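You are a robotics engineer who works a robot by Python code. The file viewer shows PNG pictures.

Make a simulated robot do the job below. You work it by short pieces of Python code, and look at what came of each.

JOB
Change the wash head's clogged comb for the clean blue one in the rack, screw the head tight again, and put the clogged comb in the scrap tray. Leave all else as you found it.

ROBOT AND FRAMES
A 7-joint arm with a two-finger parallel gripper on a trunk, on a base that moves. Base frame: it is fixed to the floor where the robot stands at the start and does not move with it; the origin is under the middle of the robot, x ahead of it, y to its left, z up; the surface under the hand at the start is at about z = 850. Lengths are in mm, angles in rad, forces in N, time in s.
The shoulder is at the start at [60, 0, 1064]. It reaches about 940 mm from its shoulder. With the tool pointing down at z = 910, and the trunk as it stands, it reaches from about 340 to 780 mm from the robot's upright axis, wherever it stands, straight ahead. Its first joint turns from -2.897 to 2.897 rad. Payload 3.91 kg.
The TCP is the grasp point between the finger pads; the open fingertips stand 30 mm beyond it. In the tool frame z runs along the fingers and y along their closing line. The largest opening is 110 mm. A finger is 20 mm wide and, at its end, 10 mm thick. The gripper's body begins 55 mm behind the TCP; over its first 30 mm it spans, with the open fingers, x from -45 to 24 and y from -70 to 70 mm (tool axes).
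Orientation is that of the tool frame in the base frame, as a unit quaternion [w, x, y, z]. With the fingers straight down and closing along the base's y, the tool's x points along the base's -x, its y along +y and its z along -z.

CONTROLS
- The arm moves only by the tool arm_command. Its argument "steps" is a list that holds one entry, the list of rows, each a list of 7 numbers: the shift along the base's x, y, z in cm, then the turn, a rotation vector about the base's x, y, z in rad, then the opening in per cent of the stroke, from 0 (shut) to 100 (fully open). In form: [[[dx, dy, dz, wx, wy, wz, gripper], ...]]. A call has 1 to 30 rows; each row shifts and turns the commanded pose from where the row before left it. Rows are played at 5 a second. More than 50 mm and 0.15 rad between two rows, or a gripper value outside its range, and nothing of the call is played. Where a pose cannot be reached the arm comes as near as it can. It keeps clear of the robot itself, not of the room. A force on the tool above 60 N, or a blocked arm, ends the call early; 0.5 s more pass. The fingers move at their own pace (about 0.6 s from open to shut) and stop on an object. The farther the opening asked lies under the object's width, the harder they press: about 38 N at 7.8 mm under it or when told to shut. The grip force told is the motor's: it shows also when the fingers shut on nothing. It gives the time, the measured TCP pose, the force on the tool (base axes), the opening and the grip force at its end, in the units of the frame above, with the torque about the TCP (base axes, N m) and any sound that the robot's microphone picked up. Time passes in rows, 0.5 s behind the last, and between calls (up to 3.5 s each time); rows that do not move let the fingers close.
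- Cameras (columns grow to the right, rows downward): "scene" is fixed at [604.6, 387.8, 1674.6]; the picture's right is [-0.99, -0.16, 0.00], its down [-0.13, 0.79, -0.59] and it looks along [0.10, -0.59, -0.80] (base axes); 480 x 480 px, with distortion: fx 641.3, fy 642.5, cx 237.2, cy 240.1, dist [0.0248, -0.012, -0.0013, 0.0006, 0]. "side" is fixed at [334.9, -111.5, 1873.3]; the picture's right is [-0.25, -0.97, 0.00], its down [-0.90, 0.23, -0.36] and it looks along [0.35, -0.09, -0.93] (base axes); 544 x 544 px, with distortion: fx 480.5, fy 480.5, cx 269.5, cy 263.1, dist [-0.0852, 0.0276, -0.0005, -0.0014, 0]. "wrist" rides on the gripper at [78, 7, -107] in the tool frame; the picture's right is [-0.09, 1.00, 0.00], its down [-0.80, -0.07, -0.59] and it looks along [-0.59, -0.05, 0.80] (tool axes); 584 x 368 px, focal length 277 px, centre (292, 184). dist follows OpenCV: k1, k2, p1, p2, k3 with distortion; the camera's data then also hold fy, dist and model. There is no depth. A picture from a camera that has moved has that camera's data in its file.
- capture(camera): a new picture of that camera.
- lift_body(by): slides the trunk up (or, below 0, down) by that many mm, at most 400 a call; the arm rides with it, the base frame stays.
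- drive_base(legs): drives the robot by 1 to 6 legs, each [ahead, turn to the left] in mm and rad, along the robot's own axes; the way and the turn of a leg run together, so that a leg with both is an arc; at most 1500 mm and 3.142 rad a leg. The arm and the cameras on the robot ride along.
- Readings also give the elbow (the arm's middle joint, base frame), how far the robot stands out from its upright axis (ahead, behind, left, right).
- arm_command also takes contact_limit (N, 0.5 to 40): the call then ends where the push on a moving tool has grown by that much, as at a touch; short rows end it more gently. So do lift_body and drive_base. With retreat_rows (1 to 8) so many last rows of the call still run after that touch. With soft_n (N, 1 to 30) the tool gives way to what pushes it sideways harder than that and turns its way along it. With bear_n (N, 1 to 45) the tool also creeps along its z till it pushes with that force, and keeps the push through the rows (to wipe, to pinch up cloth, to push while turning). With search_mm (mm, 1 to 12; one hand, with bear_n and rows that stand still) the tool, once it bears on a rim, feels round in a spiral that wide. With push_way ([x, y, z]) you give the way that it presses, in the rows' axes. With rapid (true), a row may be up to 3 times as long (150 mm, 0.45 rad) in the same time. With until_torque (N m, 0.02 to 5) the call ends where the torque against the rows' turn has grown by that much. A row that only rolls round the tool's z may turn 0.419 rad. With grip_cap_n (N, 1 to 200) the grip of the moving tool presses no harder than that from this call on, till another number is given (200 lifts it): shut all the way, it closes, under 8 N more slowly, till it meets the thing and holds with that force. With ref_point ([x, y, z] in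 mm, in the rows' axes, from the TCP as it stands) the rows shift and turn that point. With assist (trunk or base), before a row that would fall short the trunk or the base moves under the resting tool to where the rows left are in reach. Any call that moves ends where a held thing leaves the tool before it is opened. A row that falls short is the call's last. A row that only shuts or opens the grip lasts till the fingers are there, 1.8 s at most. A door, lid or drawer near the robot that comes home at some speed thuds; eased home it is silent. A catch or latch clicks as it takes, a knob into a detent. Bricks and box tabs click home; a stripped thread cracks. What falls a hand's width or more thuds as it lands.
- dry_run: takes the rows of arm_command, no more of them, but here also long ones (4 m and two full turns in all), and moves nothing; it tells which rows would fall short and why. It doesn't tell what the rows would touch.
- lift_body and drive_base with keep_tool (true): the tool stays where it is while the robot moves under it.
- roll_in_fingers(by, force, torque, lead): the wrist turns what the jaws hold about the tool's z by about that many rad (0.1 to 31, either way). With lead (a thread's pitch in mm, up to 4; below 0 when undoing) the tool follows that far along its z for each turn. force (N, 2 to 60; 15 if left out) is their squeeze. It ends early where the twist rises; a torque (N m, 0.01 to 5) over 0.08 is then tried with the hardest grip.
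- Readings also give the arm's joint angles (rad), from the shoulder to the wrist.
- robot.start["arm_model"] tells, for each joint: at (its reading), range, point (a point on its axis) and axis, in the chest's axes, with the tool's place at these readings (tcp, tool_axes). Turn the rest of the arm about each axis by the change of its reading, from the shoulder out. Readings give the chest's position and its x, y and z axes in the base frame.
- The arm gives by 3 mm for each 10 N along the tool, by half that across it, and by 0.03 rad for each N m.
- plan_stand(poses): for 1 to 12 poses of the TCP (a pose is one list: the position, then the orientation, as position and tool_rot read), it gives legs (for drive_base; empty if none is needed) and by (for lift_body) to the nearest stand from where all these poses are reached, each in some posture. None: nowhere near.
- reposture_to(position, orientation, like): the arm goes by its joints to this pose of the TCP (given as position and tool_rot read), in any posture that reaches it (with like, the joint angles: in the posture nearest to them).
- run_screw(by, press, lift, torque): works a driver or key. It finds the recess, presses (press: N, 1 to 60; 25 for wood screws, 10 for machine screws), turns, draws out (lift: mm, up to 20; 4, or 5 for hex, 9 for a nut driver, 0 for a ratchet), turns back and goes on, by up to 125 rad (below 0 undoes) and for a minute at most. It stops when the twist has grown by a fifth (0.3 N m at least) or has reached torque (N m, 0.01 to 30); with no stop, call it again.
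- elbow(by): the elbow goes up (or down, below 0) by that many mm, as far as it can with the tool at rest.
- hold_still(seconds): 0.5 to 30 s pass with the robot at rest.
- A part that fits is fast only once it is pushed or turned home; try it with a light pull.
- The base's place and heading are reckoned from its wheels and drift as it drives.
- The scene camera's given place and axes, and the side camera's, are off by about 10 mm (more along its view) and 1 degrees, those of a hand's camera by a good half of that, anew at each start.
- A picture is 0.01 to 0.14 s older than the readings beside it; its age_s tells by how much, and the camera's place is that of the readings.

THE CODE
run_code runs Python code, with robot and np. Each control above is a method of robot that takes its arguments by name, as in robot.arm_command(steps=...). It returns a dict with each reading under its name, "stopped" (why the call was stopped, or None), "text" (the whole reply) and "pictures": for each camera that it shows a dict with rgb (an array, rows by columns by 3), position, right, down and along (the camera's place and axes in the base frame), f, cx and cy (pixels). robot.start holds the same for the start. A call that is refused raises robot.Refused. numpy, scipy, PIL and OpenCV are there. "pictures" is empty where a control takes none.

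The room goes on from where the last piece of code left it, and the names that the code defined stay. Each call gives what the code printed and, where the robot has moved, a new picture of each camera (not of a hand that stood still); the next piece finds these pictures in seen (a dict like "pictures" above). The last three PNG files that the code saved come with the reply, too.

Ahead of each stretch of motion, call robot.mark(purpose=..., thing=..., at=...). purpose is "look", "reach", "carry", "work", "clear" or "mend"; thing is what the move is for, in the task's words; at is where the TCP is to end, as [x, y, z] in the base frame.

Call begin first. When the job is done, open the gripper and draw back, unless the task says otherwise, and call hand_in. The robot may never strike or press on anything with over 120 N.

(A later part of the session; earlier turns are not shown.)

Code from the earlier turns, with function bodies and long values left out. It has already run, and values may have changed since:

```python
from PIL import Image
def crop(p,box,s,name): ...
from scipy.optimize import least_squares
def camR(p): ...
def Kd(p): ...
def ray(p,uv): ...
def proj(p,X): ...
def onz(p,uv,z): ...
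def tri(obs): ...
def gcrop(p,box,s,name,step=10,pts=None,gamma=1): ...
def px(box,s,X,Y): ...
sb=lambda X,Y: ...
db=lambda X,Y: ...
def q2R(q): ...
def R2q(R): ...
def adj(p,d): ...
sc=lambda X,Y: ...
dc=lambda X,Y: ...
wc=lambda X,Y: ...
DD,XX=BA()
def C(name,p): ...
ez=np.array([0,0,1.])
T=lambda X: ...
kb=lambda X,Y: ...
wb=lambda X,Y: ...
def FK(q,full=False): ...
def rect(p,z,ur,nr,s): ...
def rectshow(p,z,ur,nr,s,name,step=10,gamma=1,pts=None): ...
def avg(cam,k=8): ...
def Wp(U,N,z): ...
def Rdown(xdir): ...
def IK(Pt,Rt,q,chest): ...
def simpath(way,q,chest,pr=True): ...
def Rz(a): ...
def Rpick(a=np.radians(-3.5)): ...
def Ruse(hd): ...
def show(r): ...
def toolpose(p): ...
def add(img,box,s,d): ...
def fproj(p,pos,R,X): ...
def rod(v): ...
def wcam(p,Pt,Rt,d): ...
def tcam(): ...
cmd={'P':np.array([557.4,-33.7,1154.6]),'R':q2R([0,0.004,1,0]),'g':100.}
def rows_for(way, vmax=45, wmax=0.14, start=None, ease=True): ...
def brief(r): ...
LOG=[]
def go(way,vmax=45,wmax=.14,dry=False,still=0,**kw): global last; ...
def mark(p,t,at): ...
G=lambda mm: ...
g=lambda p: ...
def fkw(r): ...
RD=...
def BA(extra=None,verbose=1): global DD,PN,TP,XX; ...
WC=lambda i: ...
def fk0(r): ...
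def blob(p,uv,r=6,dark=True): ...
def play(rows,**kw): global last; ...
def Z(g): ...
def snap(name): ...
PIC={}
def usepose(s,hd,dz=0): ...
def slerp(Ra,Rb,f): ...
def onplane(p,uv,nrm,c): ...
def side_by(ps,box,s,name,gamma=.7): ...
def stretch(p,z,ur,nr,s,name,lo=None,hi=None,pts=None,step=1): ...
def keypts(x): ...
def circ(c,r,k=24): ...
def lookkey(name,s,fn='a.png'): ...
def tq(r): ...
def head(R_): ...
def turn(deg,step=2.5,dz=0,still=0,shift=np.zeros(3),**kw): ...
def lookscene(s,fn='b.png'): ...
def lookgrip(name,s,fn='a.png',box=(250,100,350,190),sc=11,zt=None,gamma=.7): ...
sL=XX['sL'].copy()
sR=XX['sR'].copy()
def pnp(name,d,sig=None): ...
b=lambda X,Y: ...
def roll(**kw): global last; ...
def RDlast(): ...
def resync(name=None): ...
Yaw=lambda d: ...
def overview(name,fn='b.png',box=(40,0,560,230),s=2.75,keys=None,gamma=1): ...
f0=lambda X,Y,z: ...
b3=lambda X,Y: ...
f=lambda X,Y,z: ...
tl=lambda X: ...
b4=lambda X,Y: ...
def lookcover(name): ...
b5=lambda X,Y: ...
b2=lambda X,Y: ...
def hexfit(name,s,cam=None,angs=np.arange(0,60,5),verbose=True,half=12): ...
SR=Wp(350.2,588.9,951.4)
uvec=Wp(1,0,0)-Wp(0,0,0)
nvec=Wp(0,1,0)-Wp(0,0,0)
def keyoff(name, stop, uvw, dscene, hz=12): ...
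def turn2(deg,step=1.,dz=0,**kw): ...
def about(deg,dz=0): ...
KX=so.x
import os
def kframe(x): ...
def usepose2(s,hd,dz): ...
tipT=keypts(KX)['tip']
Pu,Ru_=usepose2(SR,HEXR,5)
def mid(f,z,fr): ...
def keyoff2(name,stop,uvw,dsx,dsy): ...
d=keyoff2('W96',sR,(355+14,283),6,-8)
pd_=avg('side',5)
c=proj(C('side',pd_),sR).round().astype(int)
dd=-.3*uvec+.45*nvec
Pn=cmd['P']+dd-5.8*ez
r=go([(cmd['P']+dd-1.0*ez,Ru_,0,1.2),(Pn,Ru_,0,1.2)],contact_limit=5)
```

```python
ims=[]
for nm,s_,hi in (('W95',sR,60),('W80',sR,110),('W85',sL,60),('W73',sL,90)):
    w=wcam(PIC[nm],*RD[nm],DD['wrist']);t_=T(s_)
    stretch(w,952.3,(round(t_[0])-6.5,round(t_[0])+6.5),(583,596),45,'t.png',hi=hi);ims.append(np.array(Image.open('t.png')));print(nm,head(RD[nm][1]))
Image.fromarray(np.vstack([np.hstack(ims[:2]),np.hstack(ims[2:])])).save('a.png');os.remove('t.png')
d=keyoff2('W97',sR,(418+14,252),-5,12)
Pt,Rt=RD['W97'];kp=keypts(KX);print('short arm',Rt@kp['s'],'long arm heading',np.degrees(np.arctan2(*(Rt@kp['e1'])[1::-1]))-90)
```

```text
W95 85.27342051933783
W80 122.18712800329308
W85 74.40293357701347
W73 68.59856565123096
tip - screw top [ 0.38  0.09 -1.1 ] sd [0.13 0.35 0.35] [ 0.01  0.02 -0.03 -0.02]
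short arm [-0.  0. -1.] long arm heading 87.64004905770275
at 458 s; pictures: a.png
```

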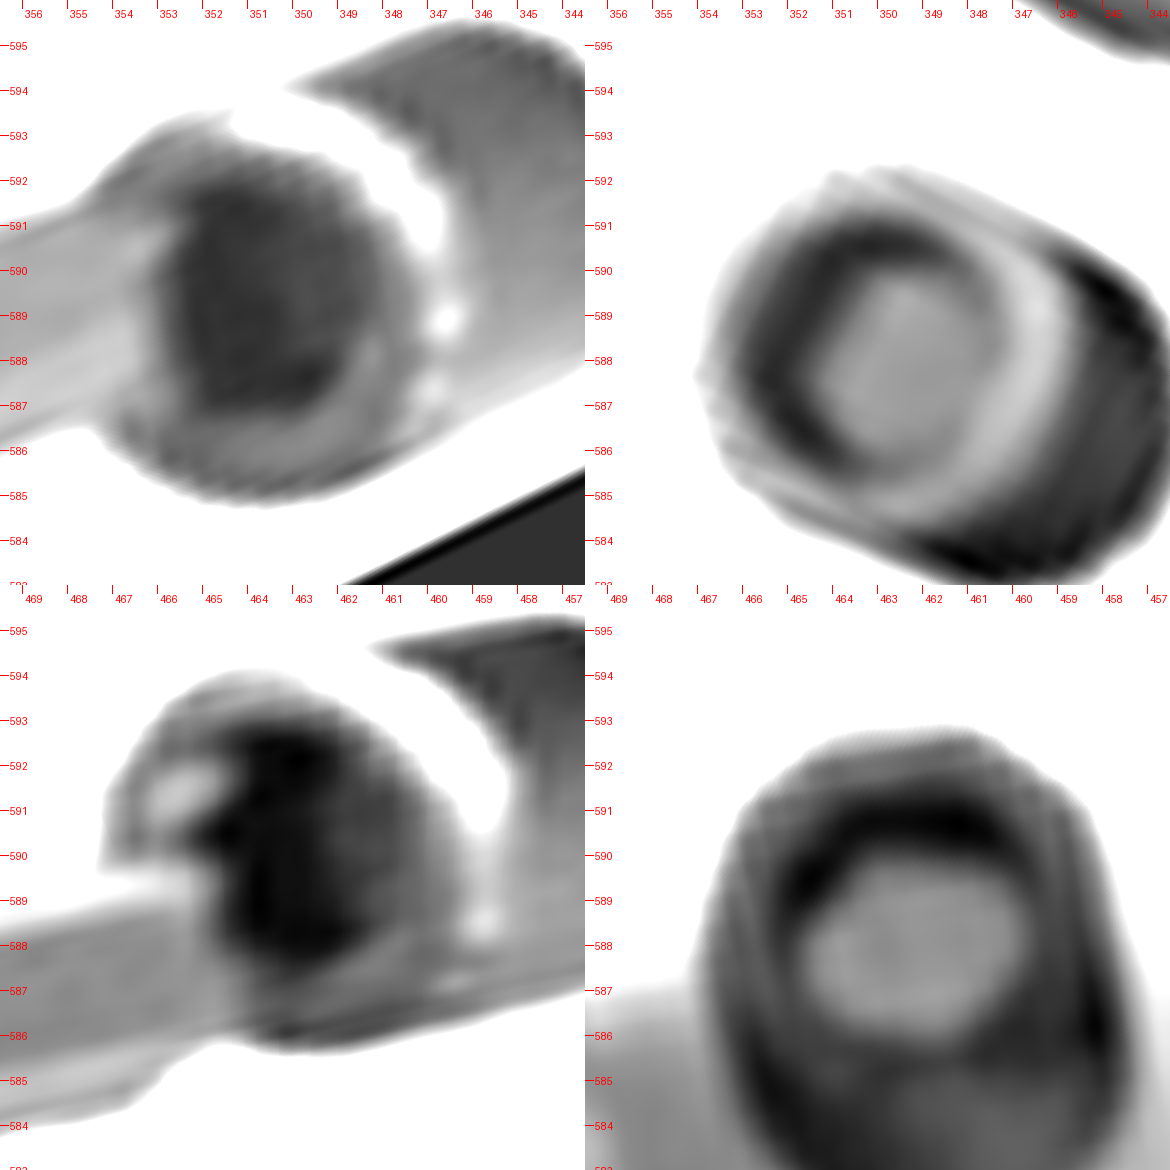

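```python
cmd.update(P=np.r_[Pn[:2],991.8],R=Ru_)
Pn=cmd['P']-.3*uvec-3.2*ez
mark('reach','right screw of the wash head',Pn)
r=go([(Pn,Ru_,0,.9)],contact_limit=8)
p=lookkey('W98',SR);lookscene(SR);print(tq(r))
```

```text
t 459.6 stop None T [371.61 651.91 990.8 ] dev [1.85 3.29 2.2 ] [  1.  -0. -18.] F [0.8, -0.3, 2.2] M [0.05, 0.11, -0.04] w 4.0 37.8 q [0.826, 0.876, 0.593, 1.534, 0.586, 1.22, -0.6]
    {"joints allow a turn about the tool's z of": [3.84, -3.491]}
W98 read [1.85 3.29 2.2 ] fk [1.32 2.69 1.53] cam [1.6  3.52 3.89]
tip-screw [ 2.43 -0.06 -4.53] tip px [224.21  21.1 ] screw px [228.21  18.75]
[ 0.02  0.01 -0.04]
at 460 s; pictures: scene, wrist, side, a.png, b.png
```

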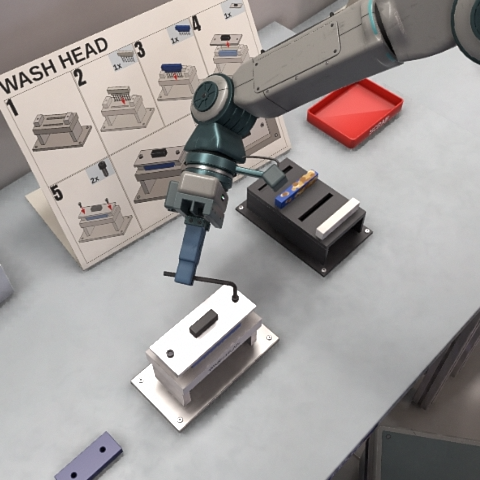

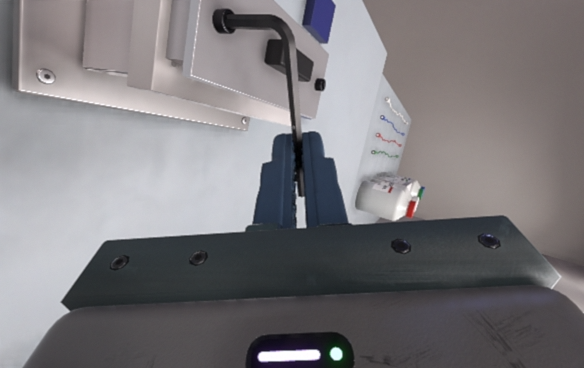

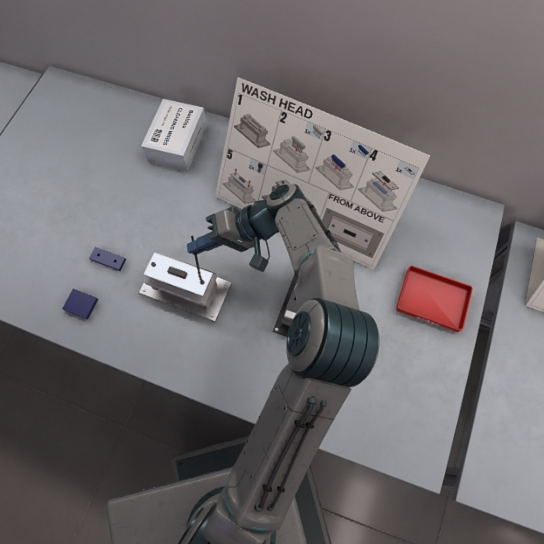

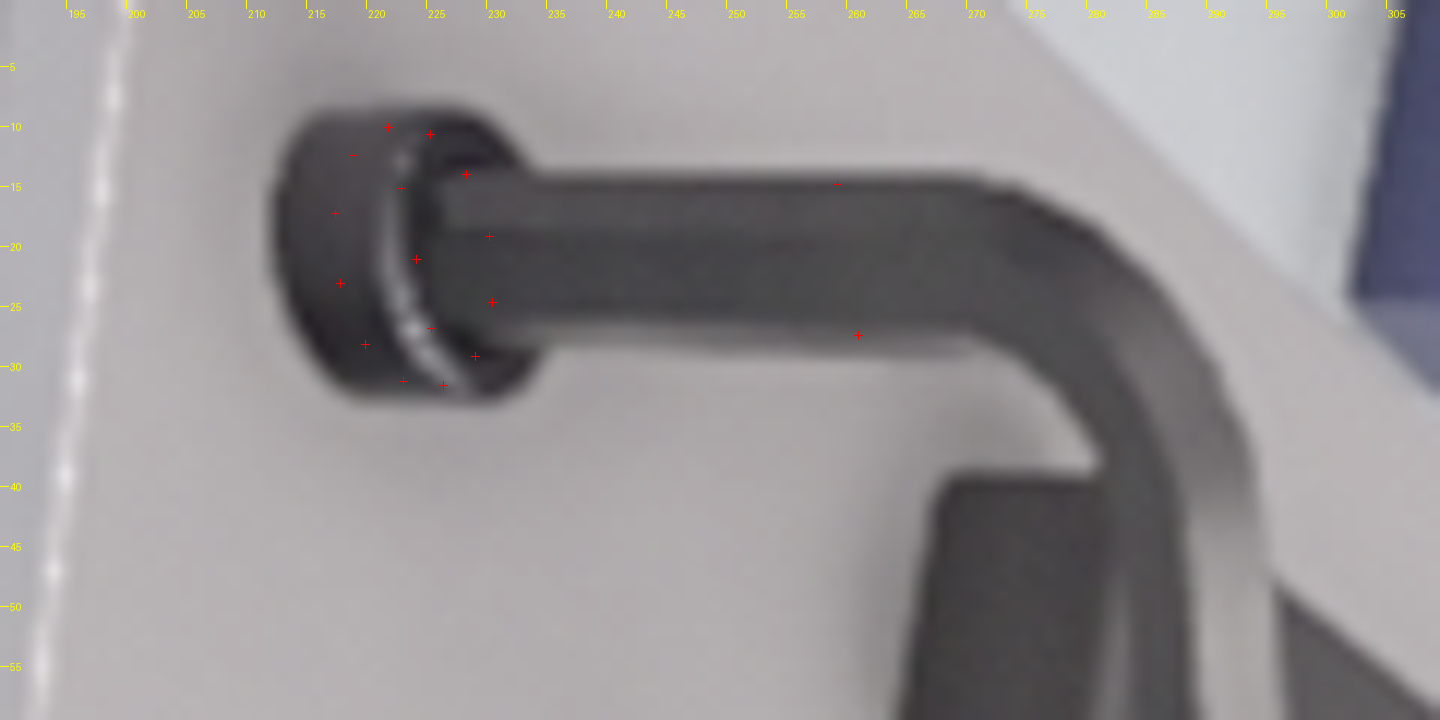

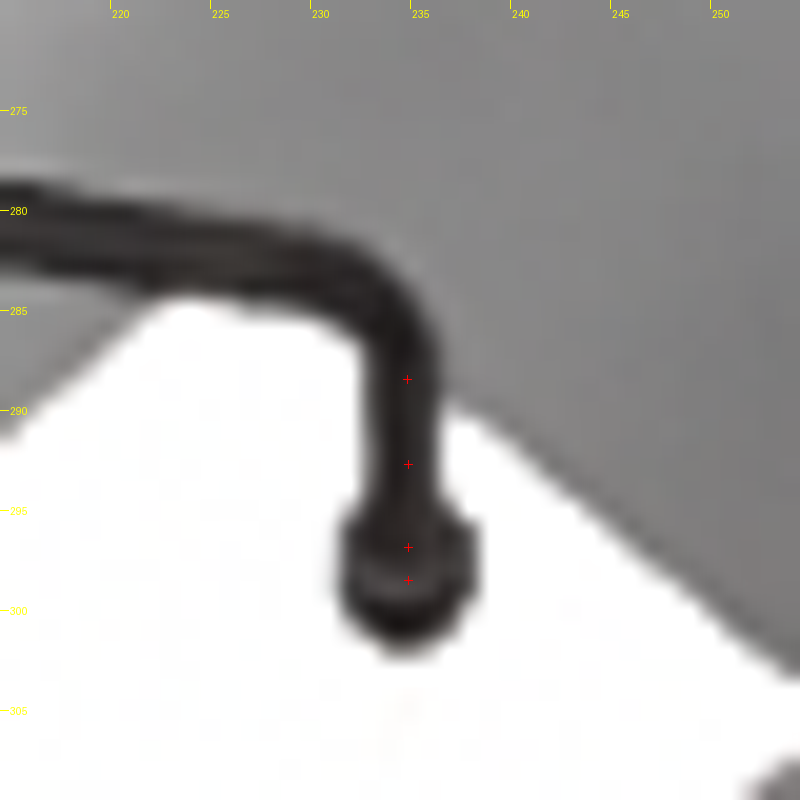

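```python
cmd['R']=Rz(-.016)@cmd['R']
THING='right screw of the wash head'
r=turn2(-24,1.6,0,until_torque=.5,contact_limit=13)
p=lookkey('W99',SR)
Image.fromarray(np.hstack([PIC['W87']['rgb'][:210,200:340],PIC['W98']['rgb'][:210,200:340],p['rgb'][:210,200:340]]).astype(np.uint8)).resize((1680,840),Image.BICUBIC).save('b.png')
```

```text
t 462.9 stop None T [346.36 654.58 992.4 ] dev [3.71 3.76 3.8 ] [  2. -11.  11.] F [7.0, 1.1, 3.8] M [0.06, -0.28, 0.13] w 4.0 38.4 q [0.991, 0.75, 0.642, 1.827, 0.869, 0.874, -0.674]
    {"joints allow a turn about the tool's z of": [3.84, -3.84]}
   heading cmd 61.2 meas 61.8 torque at tip [-0.16 -0.15  0.49]
W99 read [3.71 3.76 3.8 ] fk [2.97 3.74 2.2 ] cam [3.23 2.6  4.37]
tip-screw [ 3.81  1.1  -4.05] tip px [224.21  21.1 ] screw px [225.    18.37]
at 463 s; pictures: scene, wrist, side, a.png, b.png
```

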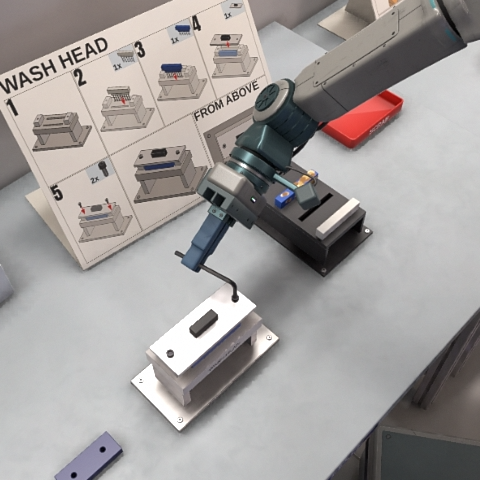

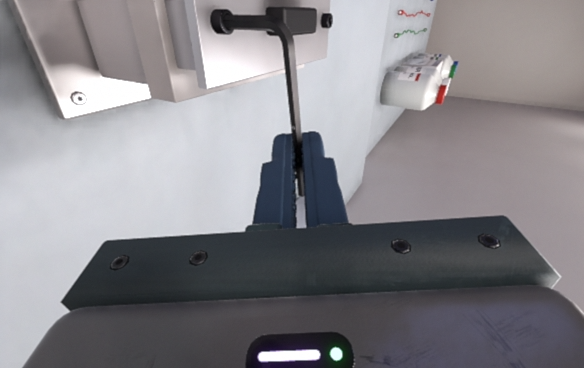

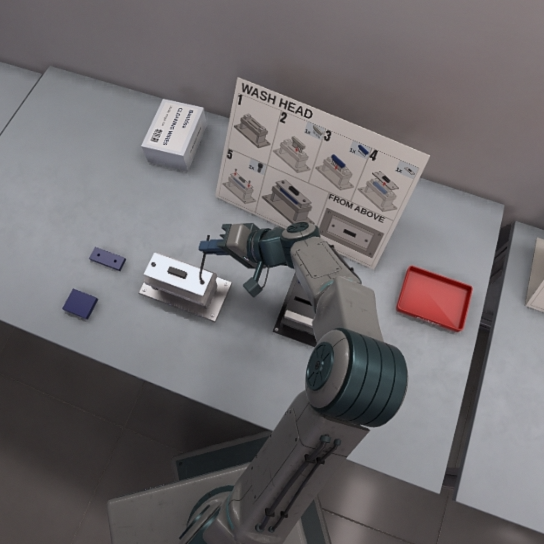

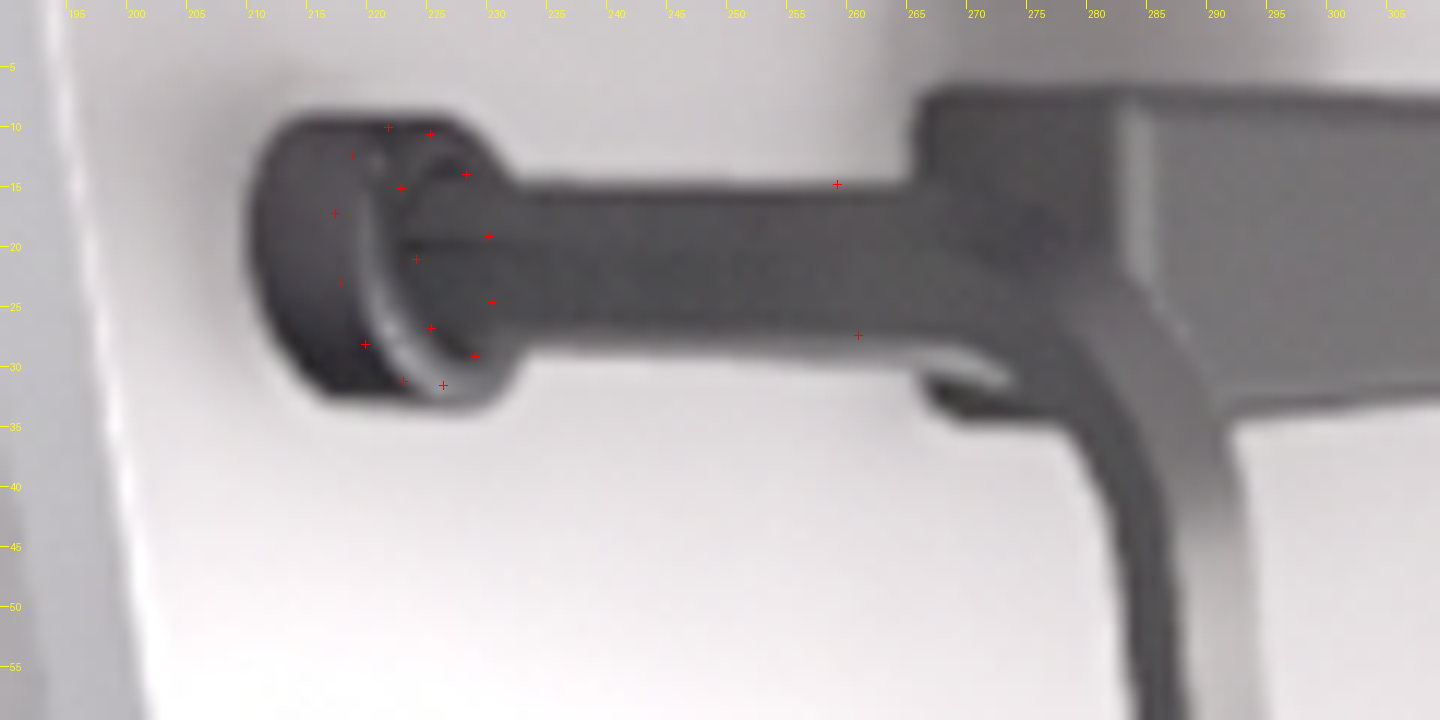

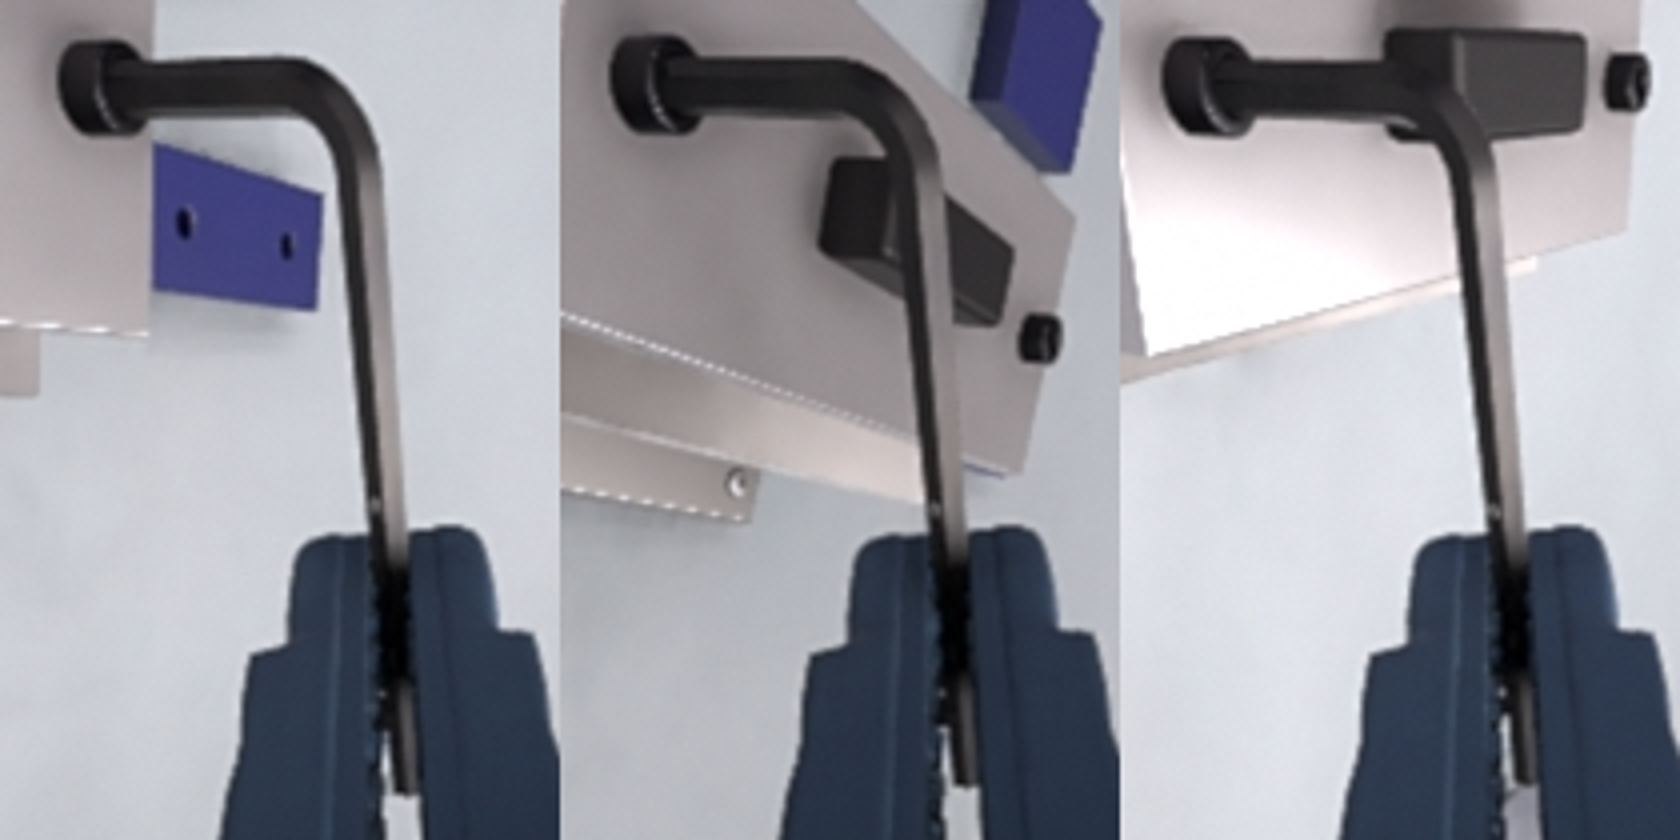

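```python
r=turn2(-12,1.3,.3,shift=.7*nvec,still=2)
p=lookkey('W100',SR)
Image.fromarray(np.hstack([PIC['W98']['rgb'][:210,200:340],PIC['W99']['rgb'][:210,200:340],p['rgb'][:210,200:340]]).astype(np.uint8)).resize((1680,840),Image.BICUBIC).save('b.png')
```

```text
t 465.5 stop None T [333.58 650.8  992.1 ] dev [4.25 2.45 3.2 ] [ -1. -10.  16.] F [5.8, 0.5, 6.2] M [0.03, -0.27, 0.17] w 4.0 37.8 q [1.08, 0.696, 0.702, 1.974, 1.066, 0.698, -0.761]
    {'mean force': [6.57, 1.49, 5.57], "joints allow a turn about the tool's z of": [3.84, -4.014]}
   heading cmd 49.2 meas 50.1 torque at tip [-0.33 -0.19  0.57]
W100 read [4.25 2.45 3.2 ] fk [4.52 2.69 1.9 ] cam [4.8  2.72 2.88]
tip-screw [ 4.47  0.39 -4.16] tip px [224.21  21.1 ] screw px [224.61  22.75]
at 465 s; pictures: scene, wrist, side, a.png, b.png
```

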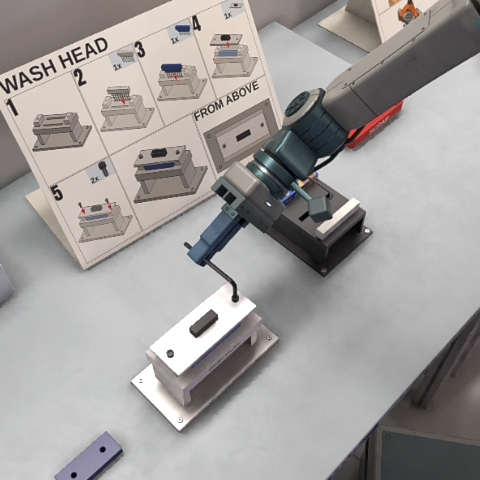

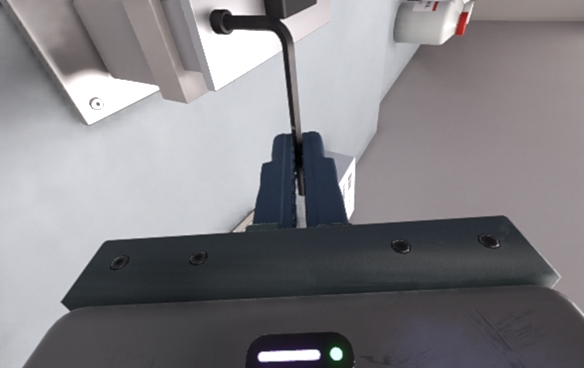

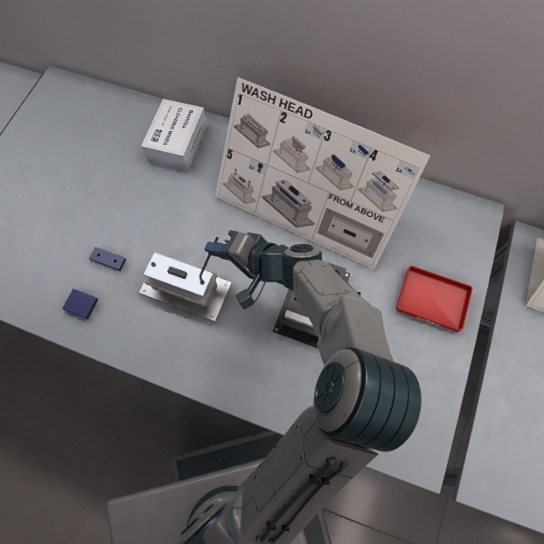

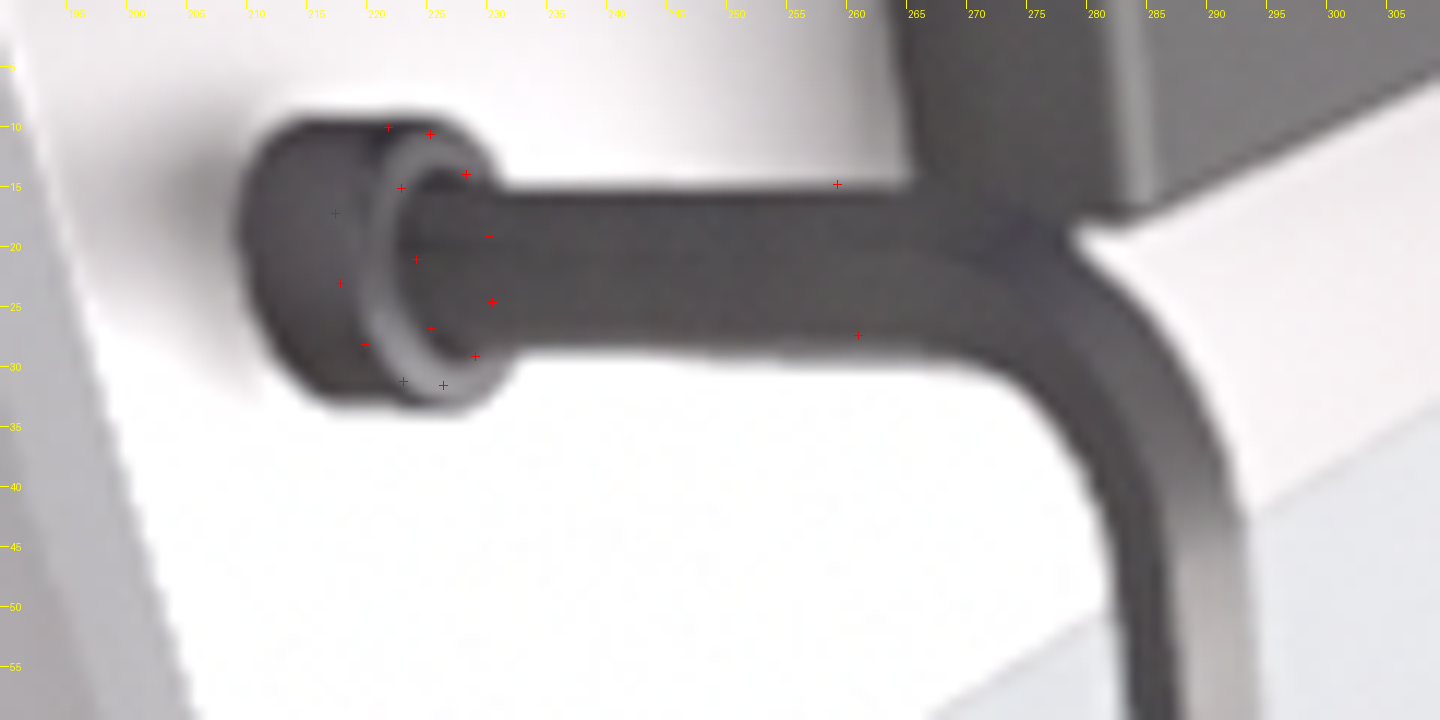

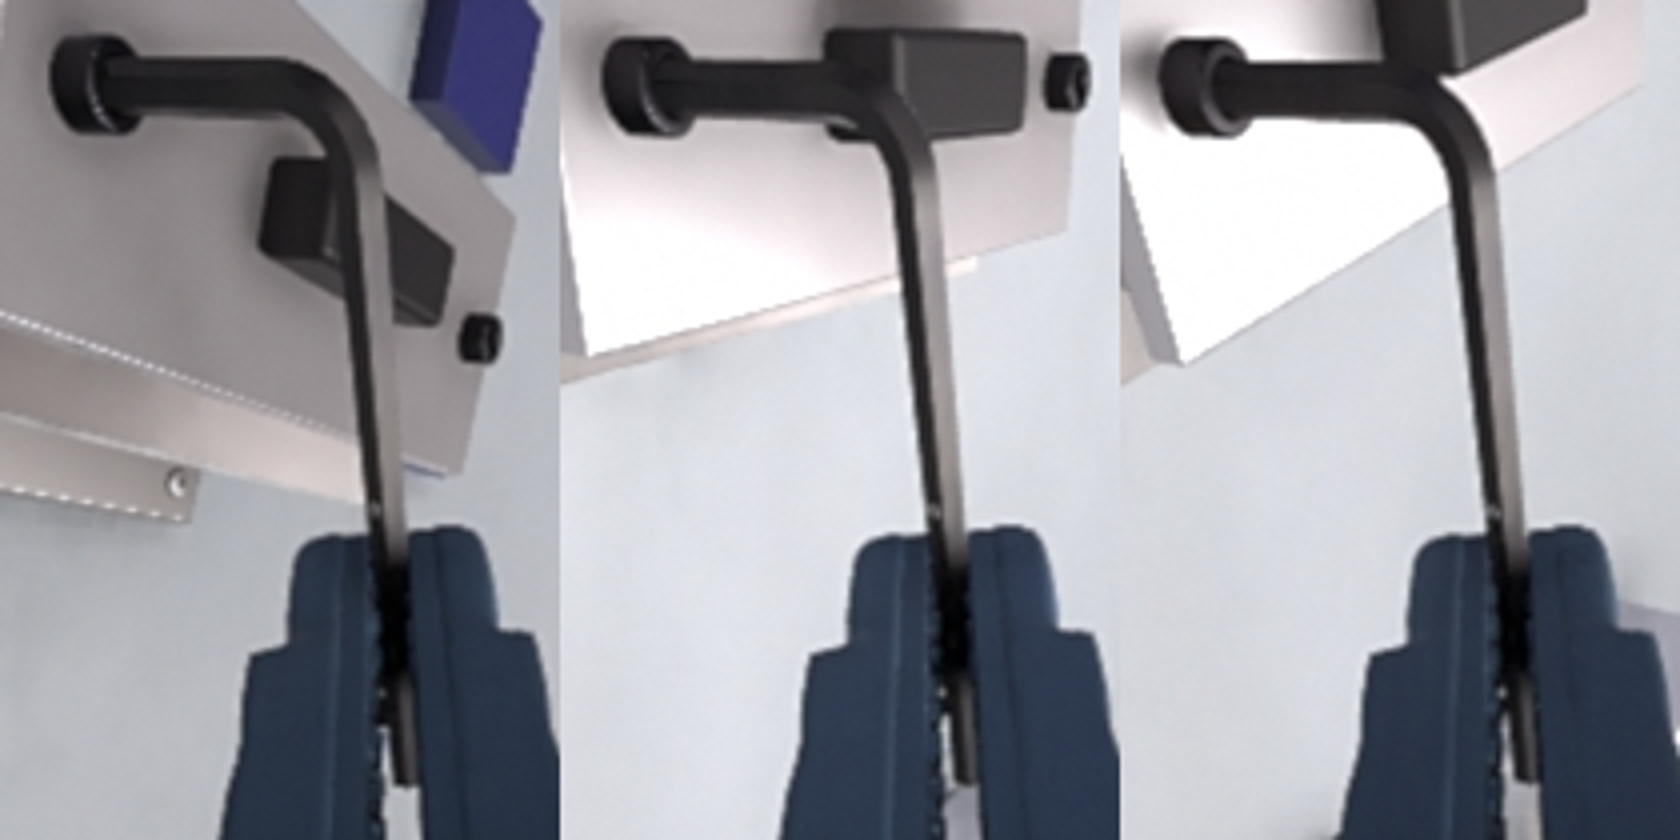

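```python
r=turn2(-14,1.4,.9,shift=.4*nvec,still=2)
p=lookkey('W101',SR)
Image.fromarray(np.hstack([PIC['W98']['rgb'][:210,200:340],PIC['W100']['rgb'][:210,200:340],p['rgb'][:210,200:340]]).astype(np.uint8)).resize((1680,840),Image.BICUBIC).save('b.png')
print(r['text'])
```

```text
t 467.9 stop None T [319.39 644.34 991.9 ] dev [4.34 2.67 2.1 ] [ -8. -19.  13.] F [5.7, 1.2, 4.2] M [-0.19, -0.32, 0.25] w 4.1 37.9 q [1.211, 0.661, 0.827, 2.143, 1.452, 0.489, -1.021]
    {'mean force': [6.62, 2.54, 2.88], "joints allow a turn about the tool's z of": [4.014, -4.538]}
   heading cmd 35.2 meas 35.9 torque at tip [-0.48 -0.09  0.71]
W101 read [4.34 2.67 2.1 ] fk [3.64 4.09 0.97] cam [4.82 3.22 3.44]
tip-screw [ 4.28  1.95 -4.76] tip px [224.21  21.1 ] screw px [225.24  21.79]
time_s: 467.9
position: [710.0, -114.4, 991.9]
tool_rot: [0.244, 0.384, 0.775, 0.438]
ft_force: [5.7, 1.2, 4.2]
mean force: [6.62, 2.54, 2.88]
wrist_torque: [-0.19, -0.32, 0.25]
gripper_width: 4.1
grasp_force: 37.9
joint angles: [1.211, 0.661, 0.827, 2.143, 1.452, 0.489, -1.021]
elbow: [321.2, -229.4, 1351.4]
joints allow a turn about the tool's z of: [4.014, -4.538]
trunk travel left (down, up): [-511.0, 99.0]
robot x, y, heading: [148.6, -1.0, -0.006]
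stands out: [595.0, 250.0, 258.0, 301.0]
chest position: [148.9, -0.6, 1065.1]
chest axes: [[1.0, -0.0075, -0.0005], [0.0075, 1.0, -0.0002], [0.0005, 0.0002, 1.0]]
at 468 s; pictures: scene, wrist, side, a.png, b.png
```

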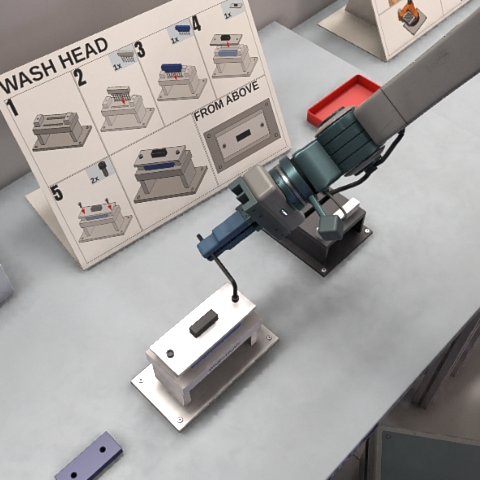

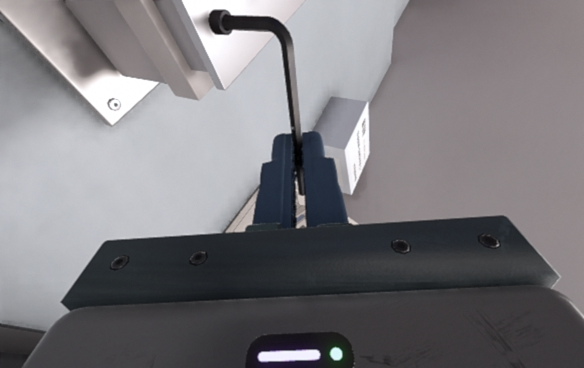

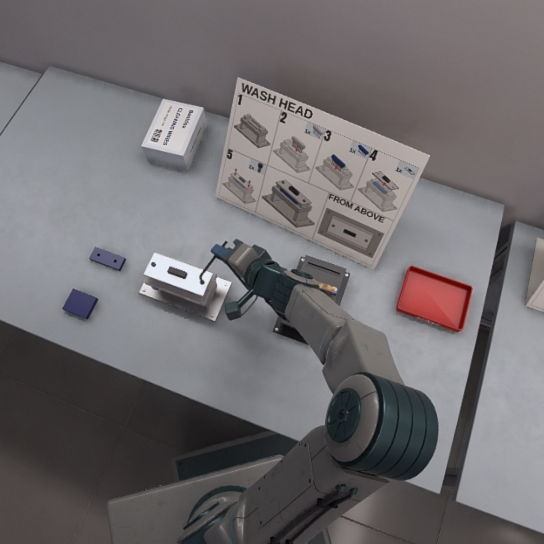

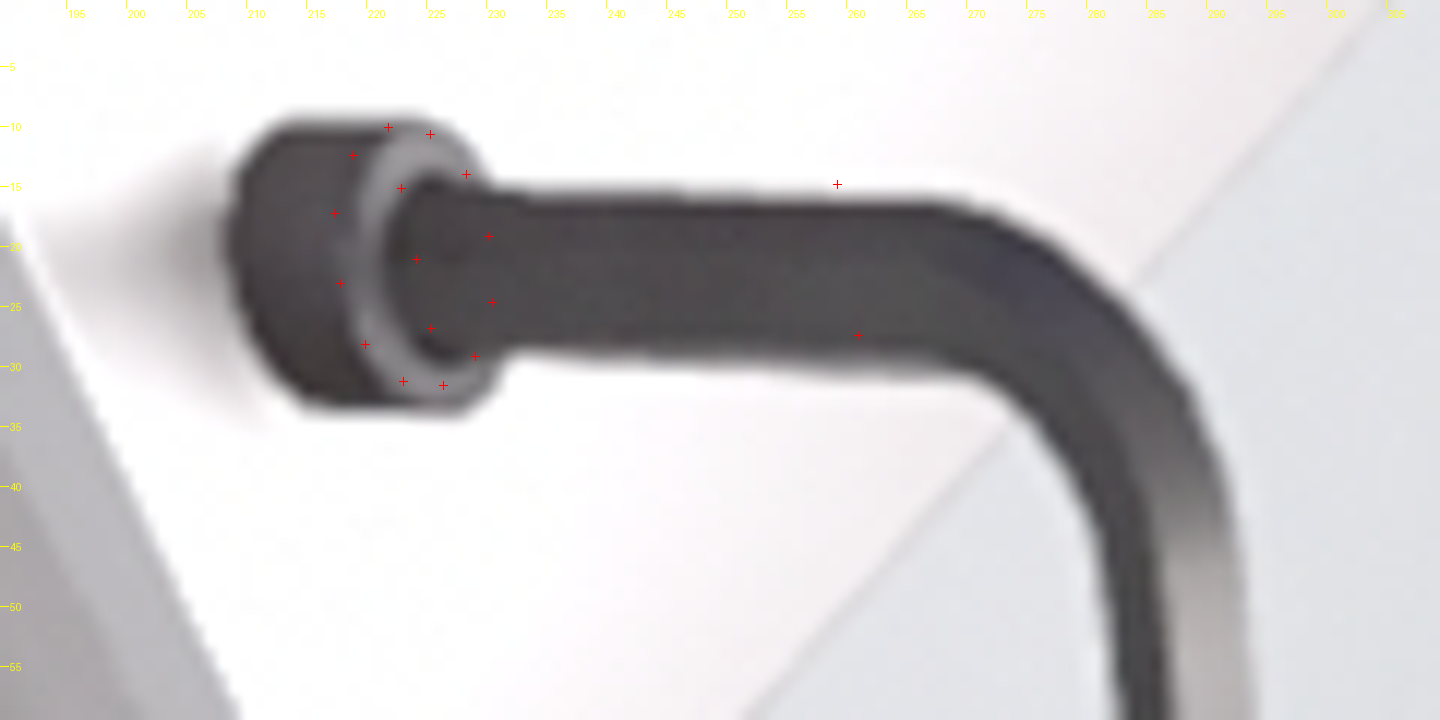

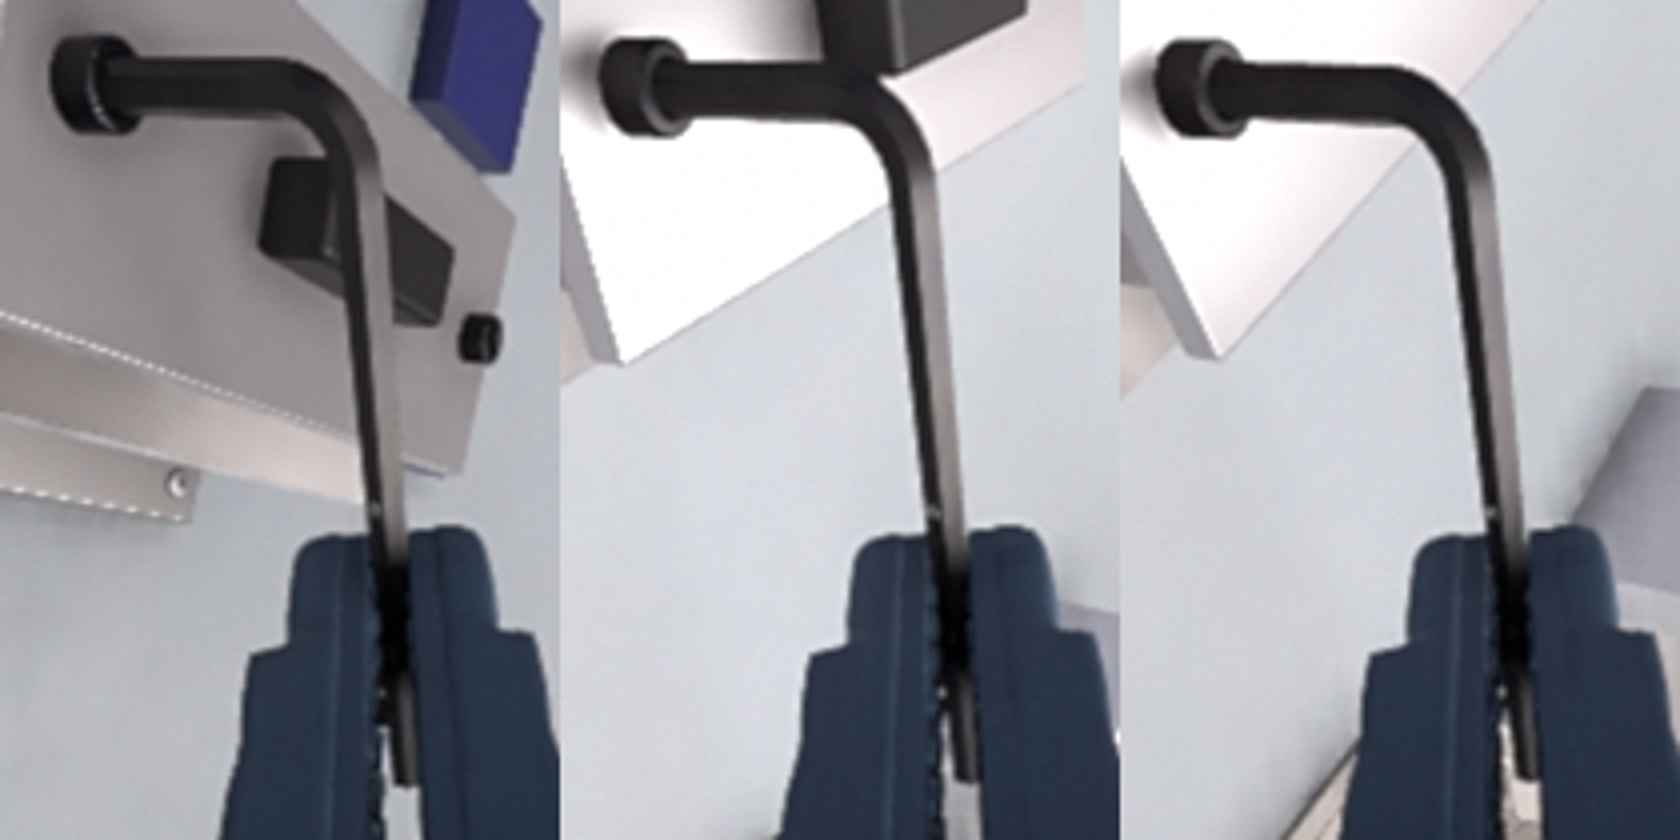

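```python
for i,(c,r) in enumerate(LOG):
    if 42<=i<=62 or 88<=i<=104:
        x=q2R(r['tool_rot'])[:,0]
        print(i,r['time_s'],T(np.array(r['position'])).round(1),'yaw %.1f'%np.degrees(np.arctan2(x[1],x[0])),'w',r['gripper_width'],r['grasp_force'],'q7',r['joint angles'][6],r.get('fingers rolled',''),r.get('strokes',''),r['stopped'] or '')
print({k:(T(v[0]).round(),round(np.degrees(np.arctan2(v[1][1,0],v[1][0,0])))) for k,v in RD.items() if 19<=int(k[1:])<=44 or 66<=int(k[1:])<=72})
```

```text
42 66.9 [463.2 592.1 989.4] yaw 179.9 w 18.0 0.1 q7 0.101   
43 67.9 [461.8 588.9 978.2] yaw 180.0 w 15.0 0.0 q7 0.099   
44 68.6 [463.5 589.5 977.2] yaw 180.0 w 14.6 0.1 q7 0.098   
45 69.1 [462.2 590.3 978.5] yaw 180.0 w 15.1 0.0 q7 0.098   
46 95.6 [463.5 587.4 980.2] yaw 2.7 w 16.5 0.0 q7 -2.681 -12.601 5 
47 96.1 [462.  588.2 979.2] yaw 2.9 w 16.5 0.1 q7 -2.684   
48 124.3 [463.2 590.  986.5] yaw 23.8 w 8.6 21.7 q7 -2.983 -12.915 5 it has come off its thread and is still held
49 127.9 [629.  591.2 914.2] yaw -80.0 w 8.6 21.2 q7 -1.23   
50 130.5 [628.3 588.5 894.1] yaw -79.9 w 8.6 21.7 q7 -1.222   stopped in row 10: the force on the tool changed by as much as was asked; the commanded pose now lies on the row's line, as far along as the tool got
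51 131.1 [627.6 588.5 894.7] yaw -79.9 w 17.2 0.0 q7 -1.222   
52 135.1 [347.9 588.7 989. ] yaw 159.7 w 17.2 0.1 q7 0.274   
53 136.2 [349.6 590.7 978.3] yaw 159.7 w 14.3 0.1 q7 0.276   
54 136.8 [350.4 589.5 978.7] yaw 159.7 w 14.3 0.0 q7 0.279   
55 186.7 [350.1 587.7 986.7] yaw 21.6 w 8.0 20.9 q7 -2.962 -25.831 9 it has come off its thread and is still held
56 191.3 [585.2 591.9 912.1] yaw -125.5 w 8.0 21.6 q7 -0.456   
57 192.8 [583.5 588.8 905.5] yaw -125.3 w 8.0 20.8 q7 -0.45   stopped in row 5: the force on the tool changed by as much as was asked; the commanded pose now lies on the row's line, as far along as the tool got
58 195.1 [582.8 588.  895. ] yaw -125.3 w 8.0 21.6 q7 -0.447   
59 195.7 [583.4 588.1 892.5] yaw -125.3 w 17.3 0.1 q7 -0.447   
60 198.0 [406.3 591.7 994.5] yaw -125.9 w 23.7 0.1 q7 -0.693   
61 199.0 [405.1 587.2 978.5] yaw -125.9 w 20.5 0.0 q7 -0.677   
62 199.7 [405.1 587.3 979. ] yaw -125.9 w 13.2 24.3 q7 -0.677   
88 242.9 [586.2 591.8 904. ] yaw -125.9 w 16.2 0.1 q7 -0.464   
89 244.4 [584.7 588.8 894.6] yaw -125.9 w 13.1 0.1 q7 -0.459   
90 245.1 [584.9 588.9 894.2] yaw -125.9 w 8.9 21.2 q7 -0.459   
91 247.7 [463.9 588.4 995.6] yaw -125.9 w 8.9 21.4 q7 -0.606   
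92 249.9 [461.6 588.4 983.9] yaw -125.9 w 8.9 21.3 q7 -0.604   stopped in row 9: the force on the tool changed by as much as was asked; the commanded pose now lies on the row's line, as far along as the tool got
93 250.5 [461.6 588.3 983.9] yaw -125.9 w 8.9 21.2 q7 -0.602   
94 275.2 [462.2 589.5 979.4] yaw 28.1 w 15.4 0.0 q7 2.36 13.003 5 
95 322.2 [462.5 588.9 978.6] yaw 158.6 w 15.5 0.1 q7 0.389 14.504 9 it turns too hard, or the strokes slip, at about 0.31 N m
96 325.3 [628.8 590.6 905. ] yaw -125.7 w 15.5 0.1 q7 -0.579   
97 326.5 [629.7 586.1 893.1] yaw -125.7 w 15.5 0.1 q7 -0.572   
98 327.7 [628.8 588.8 894. ] yaw -125.7 w 8.7 22.0 q7 -0.574   
99 331.0 [351.9 588.2 996.9] yaw -125.7 w 8.7 22.6 q7 -0.963   
100 333.2 [350.4 589.  984.5] yaw -125.7 w 8.7 22.4 q7 -0.962   stopped in row 9: the force on the tool changed by as much as was asked; the commanded pose now lies on the row's line, as far along as the tool got
101 333.8 [349.8 588.8 984.5] yaw -125.8 w 8.7 22.3 q7 -0.967   
102 396.1 [349.5 588.3 979.5] yaw -27.3 w 15.8 0.1 q7 3.005 28.99 12 
103 426.8 [349.9 588.4 979.4] yaw -147.8 w 15.4 0.1 q7 -0.639 1.92 7 it turns too hard, or the strokes slip, at about 0.16 N m
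104 429.8 [660.3 432.8 899.8] yaw -125.5 w 11.1 0.0 q7 0.267   
{'W19': (array([451., 655., 991.]), 149), 'W20': (array([474., 655., 991.]), 169), 'W21': (array([507., 640., 990.]), -159), 'W22': (array([ 353.,  656., 1003.]), 160), 'W23': (array([333., 654., 994.]), 144), 'W24': (array([334., 654., 992.]), 144), 'W25': (array([347., 656., 992.]), 156), 'W26': (array([ 373.,  654., 1002.]), 178), 'W27': (array([659., 444., 900.]), -125), 'W28': (array([659., 444., 884.]), -125), 'W29': (array([463., 593., 989.]), 180), 'W30': (array([462., 588., 978.]), 180), 'W31': (array([463., 590., 978.]), 180), 'W32': (array([464., 588., 980.]), 3), 'W33': (array([463., 590., 987.]), 24), 'W34': (array([629., 591., 914.]), -80), 'W35': (array([629., 588., 895.]), -80), 'W36': (array([627., 589., 895.]), -80), 'W37': (array([348., 589., 989.]), 160), 'W38': (array([350., 591., 978.]), 160), 'W39': (array([350., 588., 987.]), 22), 'W40': (array([585., 592., 913.]), -125), 'W41': (array([584., 588., 906.]), -125), 'W42': (array([583., 588., 894.]), -125), 'W43': (array([584., 588., 893.]), -125), 'W44': (array([407., 592., 994.]), -126), 'W66': (array([586., 592., 904.]), -126), 'W67': (array([585., 589., 895.]), -126), 'W68': (array([585., 589., 895.]), -126), 'W69': (array([464., 589., 995.]), -126), 'W70': (array([462., 589., 984.]), -126), 'W71': (array([462., 589., 984.]), -126), 'W72': (array([462., 589., 979.]), 28)}
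at 468 s; pictures: none, as the robot has not moved
```

```python
c0=dict(cmd);tipc=c0['P']+c0['R']@tipT
mark('clear','right screw of the wash head',about(10,12)[0])
r=go([about(3.5,.4)+(2,),about(7,1.2)+(2,),about(8,6)+(2,),about(10,12)+(3.5,)],contact_limit=14)
p=lookkey('W102',SR);PIC['W102']=avg('wrist',8)
kp=keypts(KX)
gcrop(PIC['W102'],(190,0,330,210),5,'b.png',10,pts=proj(tcam(),[kp[k] for k in ('v1','c1','c2','v2','spot','end')]),gamma=.7)
w=wcam(PIC['W102'],*RD['W102'],DD['wrist'])
stretch(w,952.3,(342.3,358.3),(581,597),50,'c.png',hi=130)
```

```text
t 470.4 stop None T [ 327.06  649.92 1005.3 ] dev [1.98 2.84 3.5 ] [0. 2. 2.] F [-0.3, 0.1, -0.7] M [0.02, 0.0, -0.01] w 4.0 37.9 q [1.115, 0.646, 0.728, 2.023, 1.14, 0.654, -0.757]
    {"joints allow a turn about the tool's z of": [3.84, -4.189]}
W102 read [1.98 2.84 3.5 ] fk [3.01 1.91 0.71] cam [0.61 2.08 3.17]
tip-screw [3.06 0.35 8.84] tip px [224.21  21.1 ] screw px [205.25  22.47]
at 470 s; pictures: scene, wrist, side, a.png, b.png, c.png
```

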